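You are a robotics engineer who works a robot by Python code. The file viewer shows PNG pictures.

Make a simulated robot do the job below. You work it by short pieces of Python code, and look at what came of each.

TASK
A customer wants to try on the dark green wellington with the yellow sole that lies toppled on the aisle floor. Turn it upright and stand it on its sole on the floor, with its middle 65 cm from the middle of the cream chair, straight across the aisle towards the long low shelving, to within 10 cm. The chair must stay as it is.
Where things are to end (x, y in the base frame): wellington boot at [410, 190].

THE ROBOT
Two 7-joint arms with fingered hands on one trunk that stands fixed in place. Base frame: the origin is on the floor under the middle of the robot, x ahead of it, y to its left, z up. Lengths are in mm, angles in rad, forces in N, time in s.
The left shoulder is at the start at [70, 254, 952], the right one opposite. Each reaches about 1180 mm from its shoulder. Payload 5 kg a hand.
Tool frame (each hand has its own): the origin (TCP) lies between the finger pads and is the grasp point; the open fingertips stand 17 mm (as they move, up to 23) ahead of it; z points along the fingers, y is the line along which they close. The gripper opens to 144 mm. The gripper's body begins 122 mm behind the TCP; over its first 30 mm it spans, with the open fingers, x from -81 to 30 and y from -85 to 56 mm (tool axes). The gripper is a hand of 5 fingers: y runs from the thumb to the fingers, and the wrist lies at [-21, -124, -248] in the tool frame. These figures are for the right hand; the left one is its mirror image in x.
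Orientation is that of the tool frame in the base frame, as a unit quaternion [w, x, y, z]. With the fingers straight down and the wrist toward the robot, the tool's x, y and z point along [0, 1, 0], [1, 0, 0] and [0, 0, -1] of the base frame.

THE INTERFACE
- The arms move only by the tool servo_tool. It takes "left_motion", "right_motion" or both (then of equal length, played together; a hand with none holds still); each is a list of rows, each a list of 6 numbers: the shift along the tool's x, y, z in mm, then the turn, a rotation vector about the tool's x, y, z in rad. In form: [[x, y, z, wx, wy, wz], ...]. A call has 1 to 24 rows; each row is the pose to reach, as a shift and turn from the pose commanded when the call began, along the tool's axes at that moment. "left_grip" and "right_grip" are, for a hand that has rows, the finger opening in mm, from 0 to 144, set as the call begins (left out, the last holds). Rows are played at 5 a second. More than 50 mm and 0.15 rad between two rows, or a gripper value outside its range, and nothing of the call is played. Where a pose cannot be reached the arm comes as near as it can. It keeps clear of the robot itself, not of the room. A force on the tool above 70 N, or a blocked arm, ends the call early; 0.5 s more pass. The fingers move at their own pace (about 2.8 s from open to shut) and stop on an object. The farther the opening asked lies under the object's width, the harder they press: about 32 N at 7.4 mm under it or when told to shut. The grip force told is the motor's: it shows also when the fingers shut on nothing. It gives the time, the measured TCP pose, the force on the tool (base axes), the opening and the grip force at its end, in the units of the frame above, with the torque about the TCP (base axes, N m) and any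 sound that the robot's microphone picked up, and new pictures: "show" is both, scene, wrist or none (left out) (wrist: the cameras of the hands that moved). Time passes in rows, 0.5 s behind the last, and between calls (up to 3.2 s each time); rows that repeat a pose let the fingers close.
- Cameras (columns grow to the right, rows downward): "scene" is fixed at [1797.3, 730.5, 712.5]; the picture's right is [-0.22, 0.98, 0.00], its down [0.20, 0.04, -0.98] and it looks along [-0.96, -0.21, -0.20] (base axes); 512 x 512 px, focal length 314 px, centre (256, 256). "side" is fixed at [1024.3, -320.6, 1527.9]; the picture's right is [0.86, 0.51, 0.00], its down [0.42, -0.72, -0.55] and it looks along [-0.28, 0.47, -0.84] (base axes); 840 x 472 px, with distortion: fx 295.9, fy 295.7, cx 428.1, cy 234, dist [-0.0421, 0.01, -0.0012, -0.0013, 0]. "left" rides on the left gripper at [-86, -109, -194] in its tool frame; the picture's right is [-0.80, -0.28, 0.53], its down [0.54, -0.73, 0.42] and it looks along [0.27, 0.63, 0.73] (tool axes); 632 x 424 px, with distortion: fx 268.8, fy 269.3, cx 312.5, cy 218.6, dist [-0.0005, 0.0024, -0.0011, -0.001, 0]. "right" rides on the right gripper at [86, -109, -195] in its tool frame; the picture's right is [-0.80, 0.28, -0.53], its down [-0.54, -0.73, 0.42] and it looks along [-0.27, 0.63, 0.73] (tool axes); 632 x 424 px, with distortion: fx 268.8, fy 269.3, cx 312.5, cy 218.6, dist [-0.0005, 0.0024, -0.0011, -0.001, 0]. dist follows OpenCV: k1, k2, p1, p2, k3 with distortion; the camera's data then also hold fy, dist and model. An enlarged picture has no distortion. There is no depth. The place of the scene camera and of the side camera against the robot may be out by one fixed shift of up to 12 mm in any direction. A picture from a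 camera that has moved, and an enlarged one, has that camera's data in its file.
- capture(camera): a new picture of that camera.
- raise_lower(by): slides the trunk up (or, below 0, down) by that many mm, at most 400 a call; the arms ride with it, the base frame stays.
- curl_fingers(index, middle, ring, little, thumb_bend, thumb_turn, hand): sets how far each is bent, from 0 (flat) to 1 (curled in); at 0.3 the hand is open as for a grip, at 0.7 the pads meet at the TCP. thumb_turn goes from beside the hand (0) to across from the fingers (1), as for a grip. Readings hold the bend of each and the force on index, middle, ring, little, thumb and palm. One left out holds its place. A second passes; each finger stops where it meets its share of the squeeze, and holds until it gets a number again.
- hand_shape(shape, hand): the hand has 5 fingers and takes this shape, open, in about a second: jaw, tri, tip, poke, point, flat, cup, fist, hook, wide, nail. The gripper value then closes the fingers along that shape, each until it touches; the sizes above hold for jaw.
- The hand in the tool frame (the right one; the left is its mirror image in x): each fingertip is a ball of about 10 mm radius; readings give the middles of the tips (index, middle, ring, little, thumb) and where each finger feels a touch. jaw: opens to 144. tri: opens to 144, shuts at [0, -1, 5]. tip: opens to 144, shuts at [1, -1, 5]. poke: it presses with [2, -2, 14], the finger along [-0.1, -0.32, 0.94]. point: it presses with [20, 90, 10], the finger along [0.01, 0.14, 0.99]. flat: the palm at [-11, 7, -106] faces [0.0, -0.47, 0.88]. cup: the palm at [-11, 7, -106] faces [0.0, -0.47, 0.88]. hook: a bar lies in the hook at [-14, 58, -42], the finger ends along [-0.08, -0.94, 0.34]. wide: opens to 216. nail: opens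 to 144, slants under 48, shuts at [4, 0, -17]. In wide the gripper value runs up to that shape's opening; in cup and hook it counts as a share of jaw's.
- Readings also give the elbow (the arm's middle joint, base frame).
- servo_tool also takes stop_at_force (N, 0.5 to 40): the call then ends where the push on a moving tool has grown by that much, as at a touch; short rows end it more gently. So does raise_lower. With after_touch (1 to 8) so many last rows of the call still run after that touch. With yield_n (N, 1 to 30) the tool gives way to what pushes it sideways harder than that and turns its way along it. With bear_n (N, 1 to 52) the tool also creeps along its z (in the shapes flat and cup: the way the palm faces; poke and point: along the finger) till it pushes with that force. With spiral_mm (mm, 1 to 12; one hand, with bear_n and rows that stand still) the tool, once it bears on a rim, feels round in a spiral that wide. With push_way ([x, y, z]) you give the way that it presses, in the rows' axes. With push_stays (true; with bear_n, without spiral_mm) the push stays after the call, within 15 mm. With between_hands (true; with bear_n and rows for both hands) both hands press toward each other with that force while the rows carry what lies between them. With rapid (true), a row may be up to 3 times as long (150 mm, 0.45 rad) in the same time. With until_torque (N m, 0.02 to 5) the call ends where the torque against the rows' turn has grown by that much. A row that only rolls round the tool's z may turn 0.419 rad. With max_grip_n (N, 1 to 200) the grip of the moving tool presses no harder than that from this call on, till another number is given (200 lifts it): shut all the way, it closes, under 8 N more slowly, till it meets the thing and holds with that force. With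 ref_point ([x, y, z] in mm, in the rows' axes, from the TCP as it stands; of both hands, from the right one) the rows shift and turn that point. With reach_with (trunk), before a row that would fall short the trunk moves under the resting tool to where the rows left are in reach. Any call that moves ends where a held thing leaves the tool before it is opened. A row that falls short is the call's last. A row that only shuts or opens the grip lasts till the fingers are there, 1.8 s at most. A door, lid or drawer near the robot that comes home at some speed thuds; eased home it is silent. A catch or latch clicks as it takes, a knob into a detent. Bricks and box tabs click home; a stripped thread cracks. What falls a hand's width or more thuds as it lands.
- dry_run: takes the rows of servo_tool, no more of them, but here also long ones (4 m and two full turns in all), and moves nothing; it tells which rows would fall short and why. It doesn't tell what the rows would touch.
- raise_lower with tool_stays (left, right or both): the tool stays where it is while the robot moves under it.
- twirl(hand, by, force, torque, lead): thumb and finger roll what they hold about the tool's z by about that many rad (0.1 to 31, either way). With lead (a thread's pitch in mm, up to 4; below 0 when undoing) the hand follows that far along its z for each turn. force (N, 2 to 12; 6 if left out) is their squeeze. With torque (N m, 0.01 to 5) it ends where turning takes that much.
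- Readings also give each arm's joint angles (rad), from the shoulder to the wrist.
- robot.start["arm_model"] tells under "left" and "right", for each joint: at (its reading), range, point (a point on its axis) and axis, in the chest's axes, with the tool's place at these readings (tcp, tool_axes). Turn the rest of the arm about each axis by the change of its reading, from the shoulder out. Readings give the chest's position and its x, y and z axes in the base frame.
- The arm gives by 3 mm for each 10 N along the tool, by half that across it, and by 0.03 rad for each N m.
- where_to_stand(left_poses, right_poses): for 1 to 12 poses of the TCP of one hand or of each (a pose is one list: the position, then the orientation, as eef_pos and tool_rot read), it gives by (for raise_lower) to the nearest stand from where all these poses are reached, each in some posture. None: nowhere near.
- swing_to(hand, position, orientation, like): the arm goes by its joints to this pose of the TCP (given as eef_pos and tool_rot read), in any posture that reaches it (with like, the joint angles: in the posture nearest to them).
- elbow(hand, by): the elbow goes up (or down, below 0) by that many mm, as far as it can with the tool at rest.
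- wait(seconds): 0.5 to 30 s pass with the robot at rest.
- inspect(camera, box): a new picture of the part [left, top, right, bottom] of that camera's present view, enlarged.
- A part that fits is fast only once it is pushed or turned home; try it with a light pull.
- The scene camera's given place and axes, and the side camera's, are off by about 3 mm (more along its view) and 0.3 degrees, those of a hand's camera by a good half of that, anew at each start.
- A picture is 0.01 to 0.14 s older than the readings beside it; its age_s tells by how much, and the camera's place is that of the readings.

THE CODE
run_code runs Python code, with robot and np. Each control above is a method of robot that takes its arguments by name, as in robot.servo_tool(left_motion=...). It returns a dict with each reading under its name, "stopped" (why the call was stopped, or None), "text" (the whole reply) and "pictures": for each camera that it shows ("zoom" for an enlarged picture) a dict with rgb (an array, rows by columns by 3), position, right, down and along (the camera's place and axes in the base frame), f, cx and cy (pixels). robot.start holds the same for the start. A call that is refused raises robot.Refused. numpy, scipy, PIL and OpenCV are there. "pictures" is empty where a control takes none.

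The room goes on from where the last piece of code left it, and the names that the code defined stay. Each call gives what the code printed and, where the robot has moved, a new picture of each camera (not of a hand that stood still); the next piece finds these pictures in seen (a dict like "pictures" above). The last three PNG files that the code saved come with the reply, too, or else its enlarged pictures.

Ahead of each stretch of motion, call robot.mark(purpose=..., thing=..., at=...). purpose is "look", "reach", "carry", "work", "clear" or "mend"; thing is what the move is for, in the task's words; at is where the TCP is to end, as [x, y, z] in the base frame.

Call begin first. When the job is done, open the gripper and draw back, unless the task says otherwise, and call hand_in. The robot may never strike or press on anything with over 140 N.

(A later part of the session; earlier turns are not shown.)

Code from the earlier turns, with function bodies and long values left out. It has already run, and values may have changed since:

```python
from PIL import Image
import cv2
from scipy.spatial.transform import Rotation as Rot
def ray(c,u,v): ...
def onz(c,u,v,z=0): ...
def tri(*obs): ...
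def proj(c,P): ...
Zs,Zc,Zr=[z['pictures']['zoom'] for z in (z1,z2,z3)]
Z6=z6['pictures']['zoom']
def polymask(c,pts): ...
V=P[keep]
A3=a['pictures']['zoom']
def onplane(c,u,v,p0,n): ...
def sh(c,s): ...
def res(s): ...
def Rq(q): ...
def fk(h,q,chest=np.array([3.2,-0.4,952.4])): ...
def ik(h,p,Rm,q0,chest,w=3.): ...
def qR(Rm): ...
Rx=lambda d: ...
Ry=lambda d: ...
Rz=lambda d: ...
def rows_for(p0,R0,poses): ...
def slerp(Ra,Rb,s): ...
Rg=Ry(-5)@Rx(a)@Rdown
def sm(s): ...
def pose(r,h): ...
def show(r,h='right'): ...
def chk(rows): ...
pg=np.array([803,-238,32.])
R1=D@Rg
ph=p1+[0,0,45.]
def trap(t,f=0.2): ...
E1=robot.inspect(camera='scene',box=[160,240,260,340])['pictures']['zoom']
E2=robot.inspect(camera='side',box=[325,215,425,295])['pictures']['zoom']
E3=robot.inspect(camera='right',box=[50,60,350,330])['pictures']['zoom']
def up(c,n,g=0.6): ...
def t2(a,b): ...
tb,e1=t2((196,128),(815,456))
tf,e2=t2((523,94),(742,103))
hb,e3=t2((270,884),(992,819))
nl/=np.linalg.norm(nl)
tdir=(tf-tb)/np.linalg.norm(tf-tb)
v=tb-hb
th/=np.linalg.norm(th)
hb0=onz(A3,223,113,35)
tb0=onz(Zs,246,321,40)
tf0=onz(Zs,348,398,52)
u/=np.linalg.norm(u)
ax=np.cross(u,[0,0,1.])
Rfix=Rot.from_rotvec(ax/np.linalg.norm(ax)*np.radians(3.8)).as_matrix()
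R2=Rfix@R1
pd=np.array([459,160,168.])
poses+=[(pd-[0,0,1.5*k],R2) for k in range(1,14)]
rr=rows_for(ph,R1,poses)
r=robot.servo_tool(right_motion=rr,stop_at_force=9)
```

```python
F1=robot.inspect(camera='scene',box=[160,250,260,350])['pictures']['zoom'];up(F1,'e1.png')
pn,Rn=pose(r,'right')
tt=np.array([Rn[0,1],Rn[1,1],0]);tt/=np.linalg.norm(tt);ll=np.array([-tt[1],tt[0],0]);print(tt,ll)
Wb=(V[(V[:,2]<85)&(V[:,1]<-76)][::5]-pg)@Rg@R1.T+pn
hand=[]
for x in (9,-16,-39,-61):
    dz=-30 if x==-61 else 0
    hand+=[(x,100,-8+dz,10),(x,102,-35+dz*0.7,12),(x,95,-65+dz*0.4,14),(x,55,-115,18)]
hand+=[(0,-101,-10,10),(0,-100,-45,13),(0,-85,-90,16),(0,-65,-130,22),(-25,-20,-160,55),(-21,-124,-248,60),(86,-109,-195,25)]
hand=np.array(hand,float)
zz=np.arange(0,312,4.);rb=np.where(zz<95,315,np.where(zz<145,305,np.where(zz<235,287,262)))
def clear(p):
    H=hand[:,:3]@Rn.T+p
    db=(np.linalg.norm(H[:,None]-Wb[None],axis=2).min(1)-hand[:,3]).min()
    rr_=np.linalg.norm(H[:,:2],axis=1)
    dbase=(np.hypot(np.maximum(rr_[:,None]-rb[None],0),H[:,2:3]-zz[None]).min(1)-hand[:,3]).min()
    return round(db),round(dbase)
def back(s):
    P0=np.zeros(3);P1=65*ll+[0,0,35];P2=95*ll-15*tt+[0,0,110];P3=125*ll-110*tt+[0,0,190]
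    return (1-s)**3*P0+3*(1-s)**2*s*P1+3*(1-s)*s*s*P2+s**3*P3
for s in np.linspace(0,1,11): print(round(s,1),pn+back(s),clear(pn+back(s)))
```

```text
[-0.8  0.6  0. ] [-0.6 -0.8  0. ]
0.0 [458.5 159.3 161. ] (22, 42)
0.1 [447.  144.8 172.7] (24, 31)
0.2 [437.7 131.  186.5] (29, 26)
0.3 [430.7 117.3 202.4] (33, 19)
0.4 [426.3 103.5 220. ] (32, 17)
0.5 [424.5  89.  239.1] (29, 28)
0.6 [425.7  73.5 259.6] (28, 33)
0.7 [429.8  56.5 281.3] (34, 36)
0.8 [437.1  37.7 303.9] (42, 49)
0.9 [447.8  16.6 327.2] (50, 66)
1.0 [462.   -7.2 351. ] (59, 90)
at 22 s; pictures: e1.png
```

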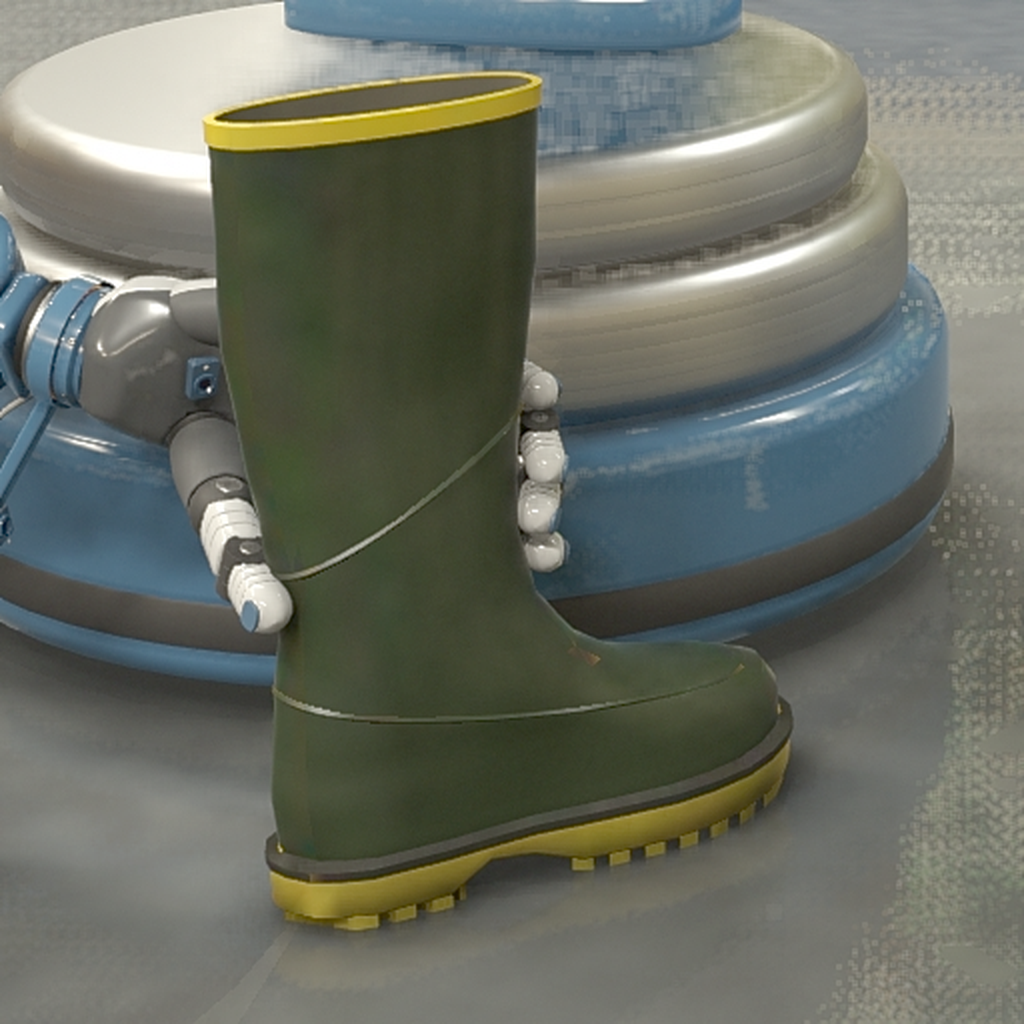

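```python
def back(s):
    P1=50*ll-5*tt+[0,0,45];P2=105*ll-45*tt+[0,0,105];P3=165*ll-160*tt+[0,0,200]
    return 3*(1-s)**2*s*P1+3*(1-s)*s*s*P2+s**3*P3
print([clear(pn+back(s)) for s in np.linspace(0,1,11)])
robot.mark(purpose='clear',thing='dark green wellington',at=[float(x) for x in pn+back(1.)])
dn=list(map(float,Rn.T@np.array([0,0,-2.])))+[0,0,0]
r=robot.servo_tool(right_motion=[dn]*3,right_grip=180);show(r);print([l for l in r['text'].split('\n') if 'sound' in l or 'hear' in l])
```

```text
[(22, 42), (22, 36), (23, 34), (23, 28), (19, 28), (18, 37), (32, 46), (47, 52), (62, 63), (78, 81), (106, 109)]
stopped None
  eef_pos [457.6, 161.1, 159.4]
  tool_rot [0.524, -0.342, 0.74, 0.246]
  ft_force [-0.4, -0.8, -0.8]
  moment [-0.02, 0.02, 0.0]
  finger_gap 142.7
  finger_force 0.1
  finger forces [0.0, 0.0, 0.0, 0.0, 0.1, 0.1]
  fingertips [[8.7, 86.4, 2.1], [-15.5, 81.1, 4.5], [-38.3, 83.9, -1.3], [-60.7, 91.2, -34.5], [-0.1, -85.9, 2.0]]
  joint angles [0.396, 0.435, -1.433, 1.379, -0.529, 0.431, -0.463]
  elbow [243.2, -419.9, 499.6]
[]
at 23 s; pictures: scene, right, side
```

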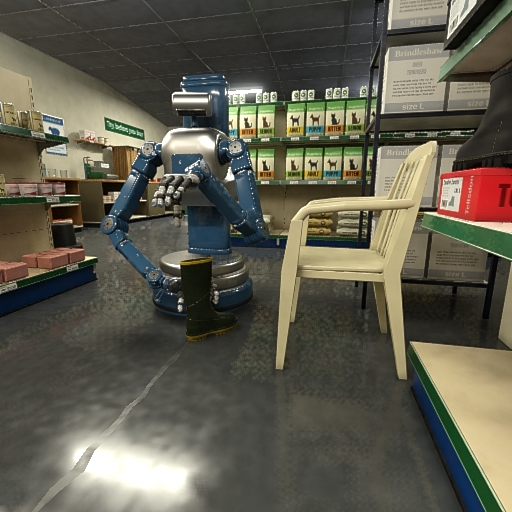

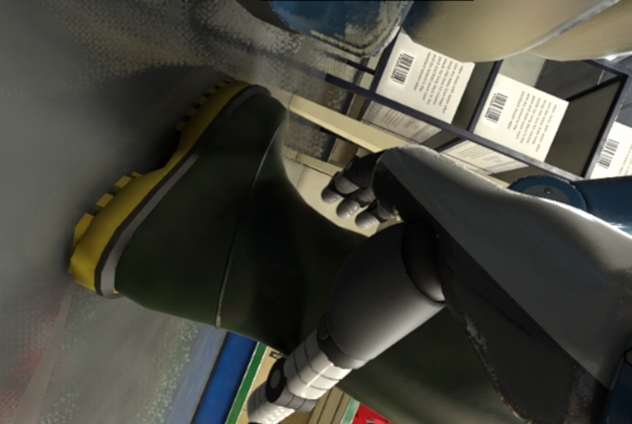

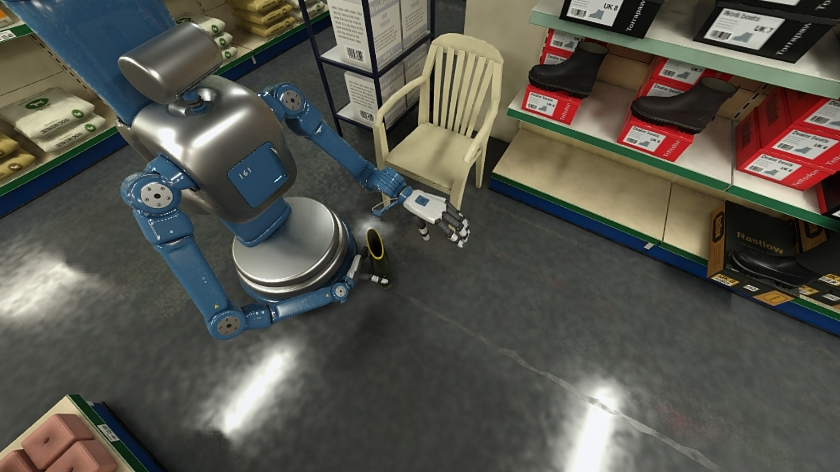

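```python
c=robot.capture(camera='right');print(c.get('right_finger_gap'),c['text'][:200])
pn2,Rn2=pose(r,'right')
N=13
poses=[]
for i in range(N):
    s=trap((i+1)/N,0.3);poses.append((pn2+back(s)+(20*ll-30*tt)*s**4,Rn2))
rr=rows_for(pn2,Rn2,poses);chk(rr)
d=robot.dry_run(right_motion=rr);print(d['text'])
if 'every row is in reach' in d['text'] and (c.get('right_finger_gap') or 180)>172:
    robot.mark(purpose='clear',thing='dark green wellington',at=[float(x) for x in poses[-1][0]])
    r=robot.servo_tool(right_motion=rr);show(r)
```

```text
None taken
rows 13 max step 46.6 0.0
every row is in reach
right fingertips at the last pose, as now bent (base frame): [[403.0, -48.0, 353.0], [412.0, -41.0, 375.0], [414.0, -38.0, 399.0], [392.0, -55.0, 432.0], [556.0, -170.0, 359.0]]
stopped None
  eef_pos [482.9, -104.0, 358.5]
  tool_rot [0.524, -0.343, 0.739, 0.247]
  ft_force [-0.9, -0.4, -0.3]
  moment [0.01, -0.01, 0.02]
  finger_gap 179.4
  finger_force 0.1
  finger forces [0.0, 0.0, 0.0, 0.0, 0.1, 0.1]
  fingertips [[9.0, 99.4, -7.0], [-14.8, 99.6, -5.9], [-39.4, 100.9, -12.4], [-60.7, 96.9, -39.1], [-0.2, -101.0, -9.2]]
  joint angles [0.525, 1.079, -1.368, 1.909, -0.459, 0.574, -0.302]
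  elbow [202.5, -649.6, 685.2]
at 26 s; pictures: scene, right, side
```

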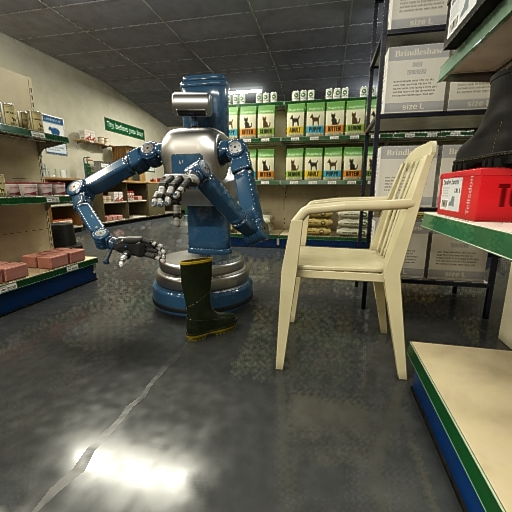

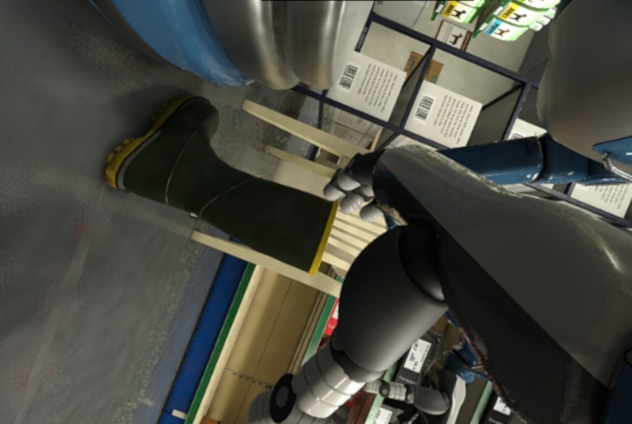

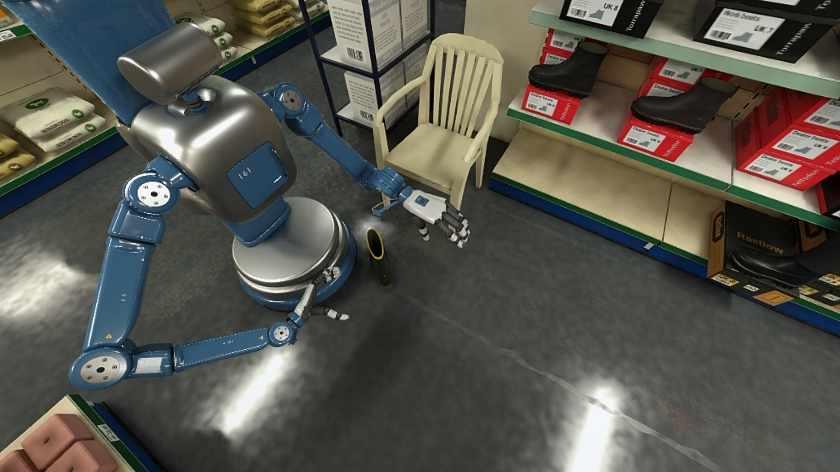

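```python
G1=robot.inspect(camera='scene',box=[160,250,260,350])['pictures']['zoom']
G2=robot.inspect(camera='side',box=[325,215,425,295])['pictures']['zoom']
G3=robot.inspect(camera='scene',box=[240,130,480,400])['pictures']['zoom']
up(G1,'e1.png');up(G2,'e2.png')
g_=lambda c:cv2.cvtColor(c['rgb'],cv2.COLOR_RGB2GRAY).astype(np.float32)
print('chair shift px',cv2.phaseCorrelate(g_(Z6)[15:480,95:405],g_(G3)[15:480,95:405]))
print('boot shift px since release',cv2.phaseCorrelate(g_(F1)[30:470,135:255],g_(G1)[30:470,135:255]))
off=np.array([13,3,19.])
heel=onz(G1,268/2,856/2,30+19)-off;toe=onz(G1,791/2,714/2,32+19)-off
print('heel',heel,'toe',toe,'mid',(heel+toe)/2)
print('hand cam heel, toe',onz(seen['right'],123,189,30),onz(seen['right'],200,97,32))
```

```text
chair shift px ((0.006763266816307123, 0.003934320249499024), 0.9833009446412325)
boot shift px since release ((-0.24557953861561543, 1.069447916938742), 0.6820056736557571)
heel [499.6 101.4  30. ] toe [292.5 294.9  32. ] mid [396.  198.1  31. ]
hand cam heel, toe [510.6 125.8  30. ] [289.5 244.6  32. ]
at 26 s; pictures: e1.png, e2.png
```

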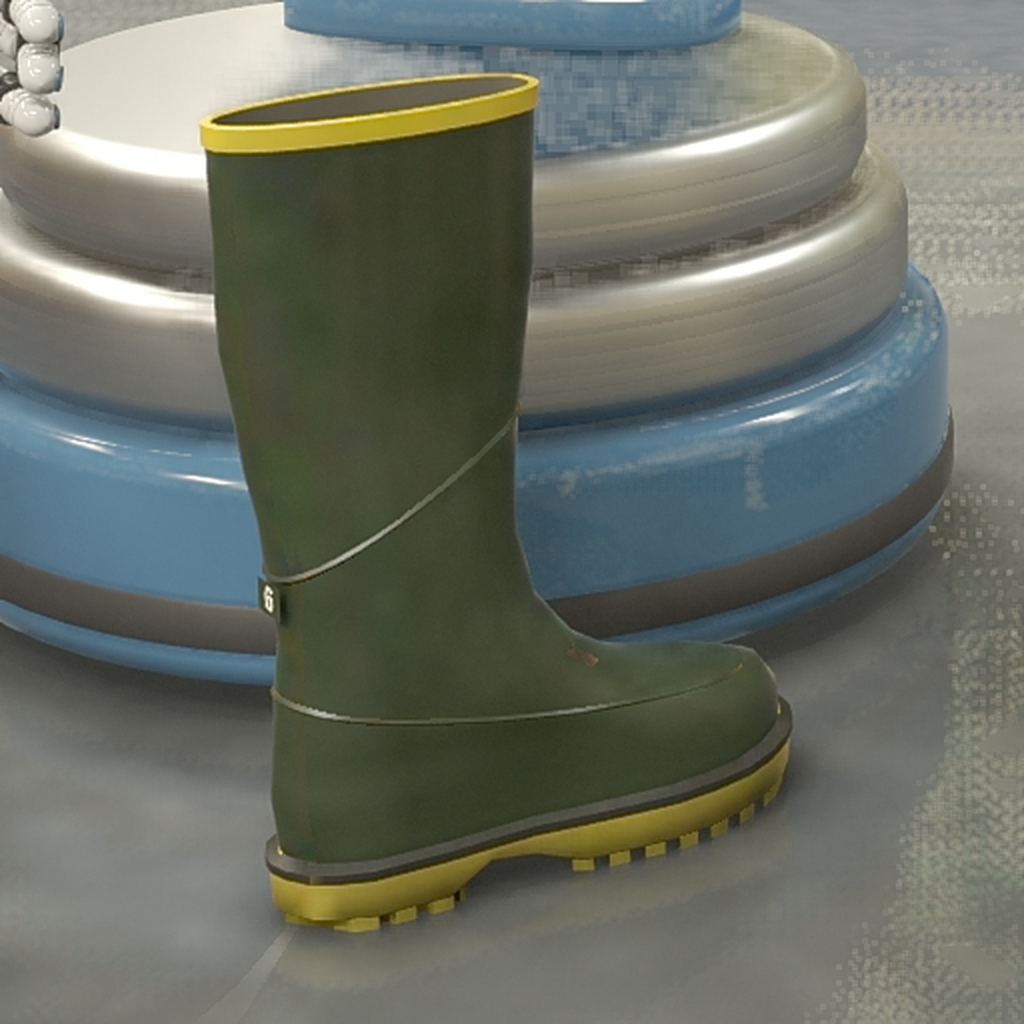

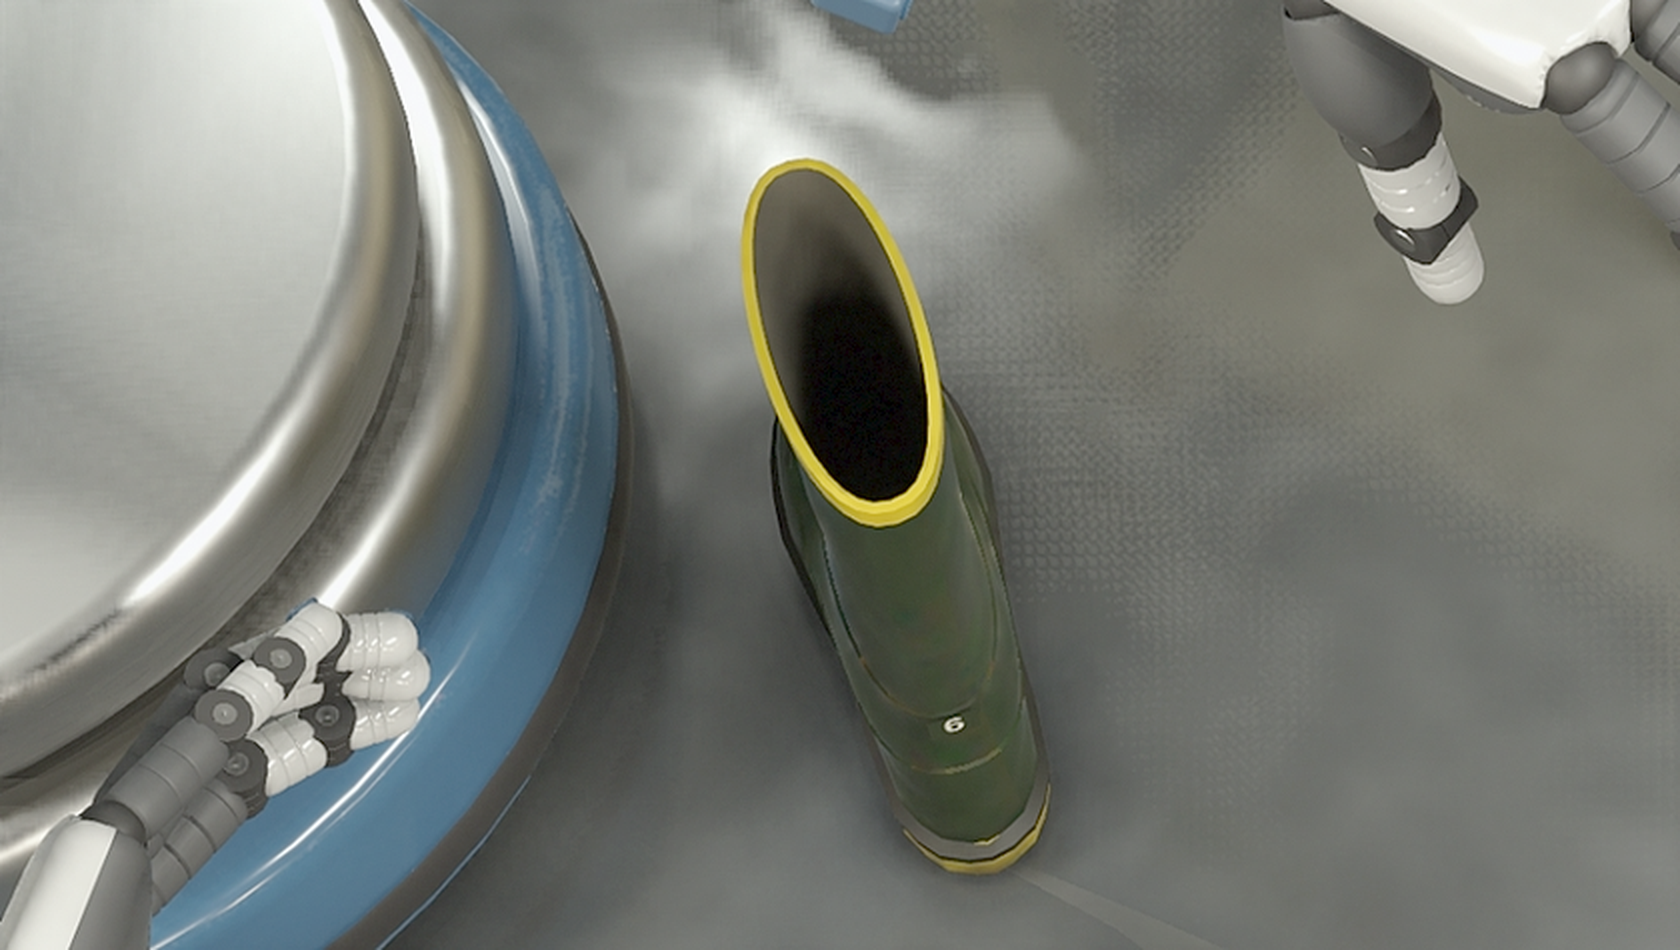

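Request:
hand_in()

```text
Handed in.
```

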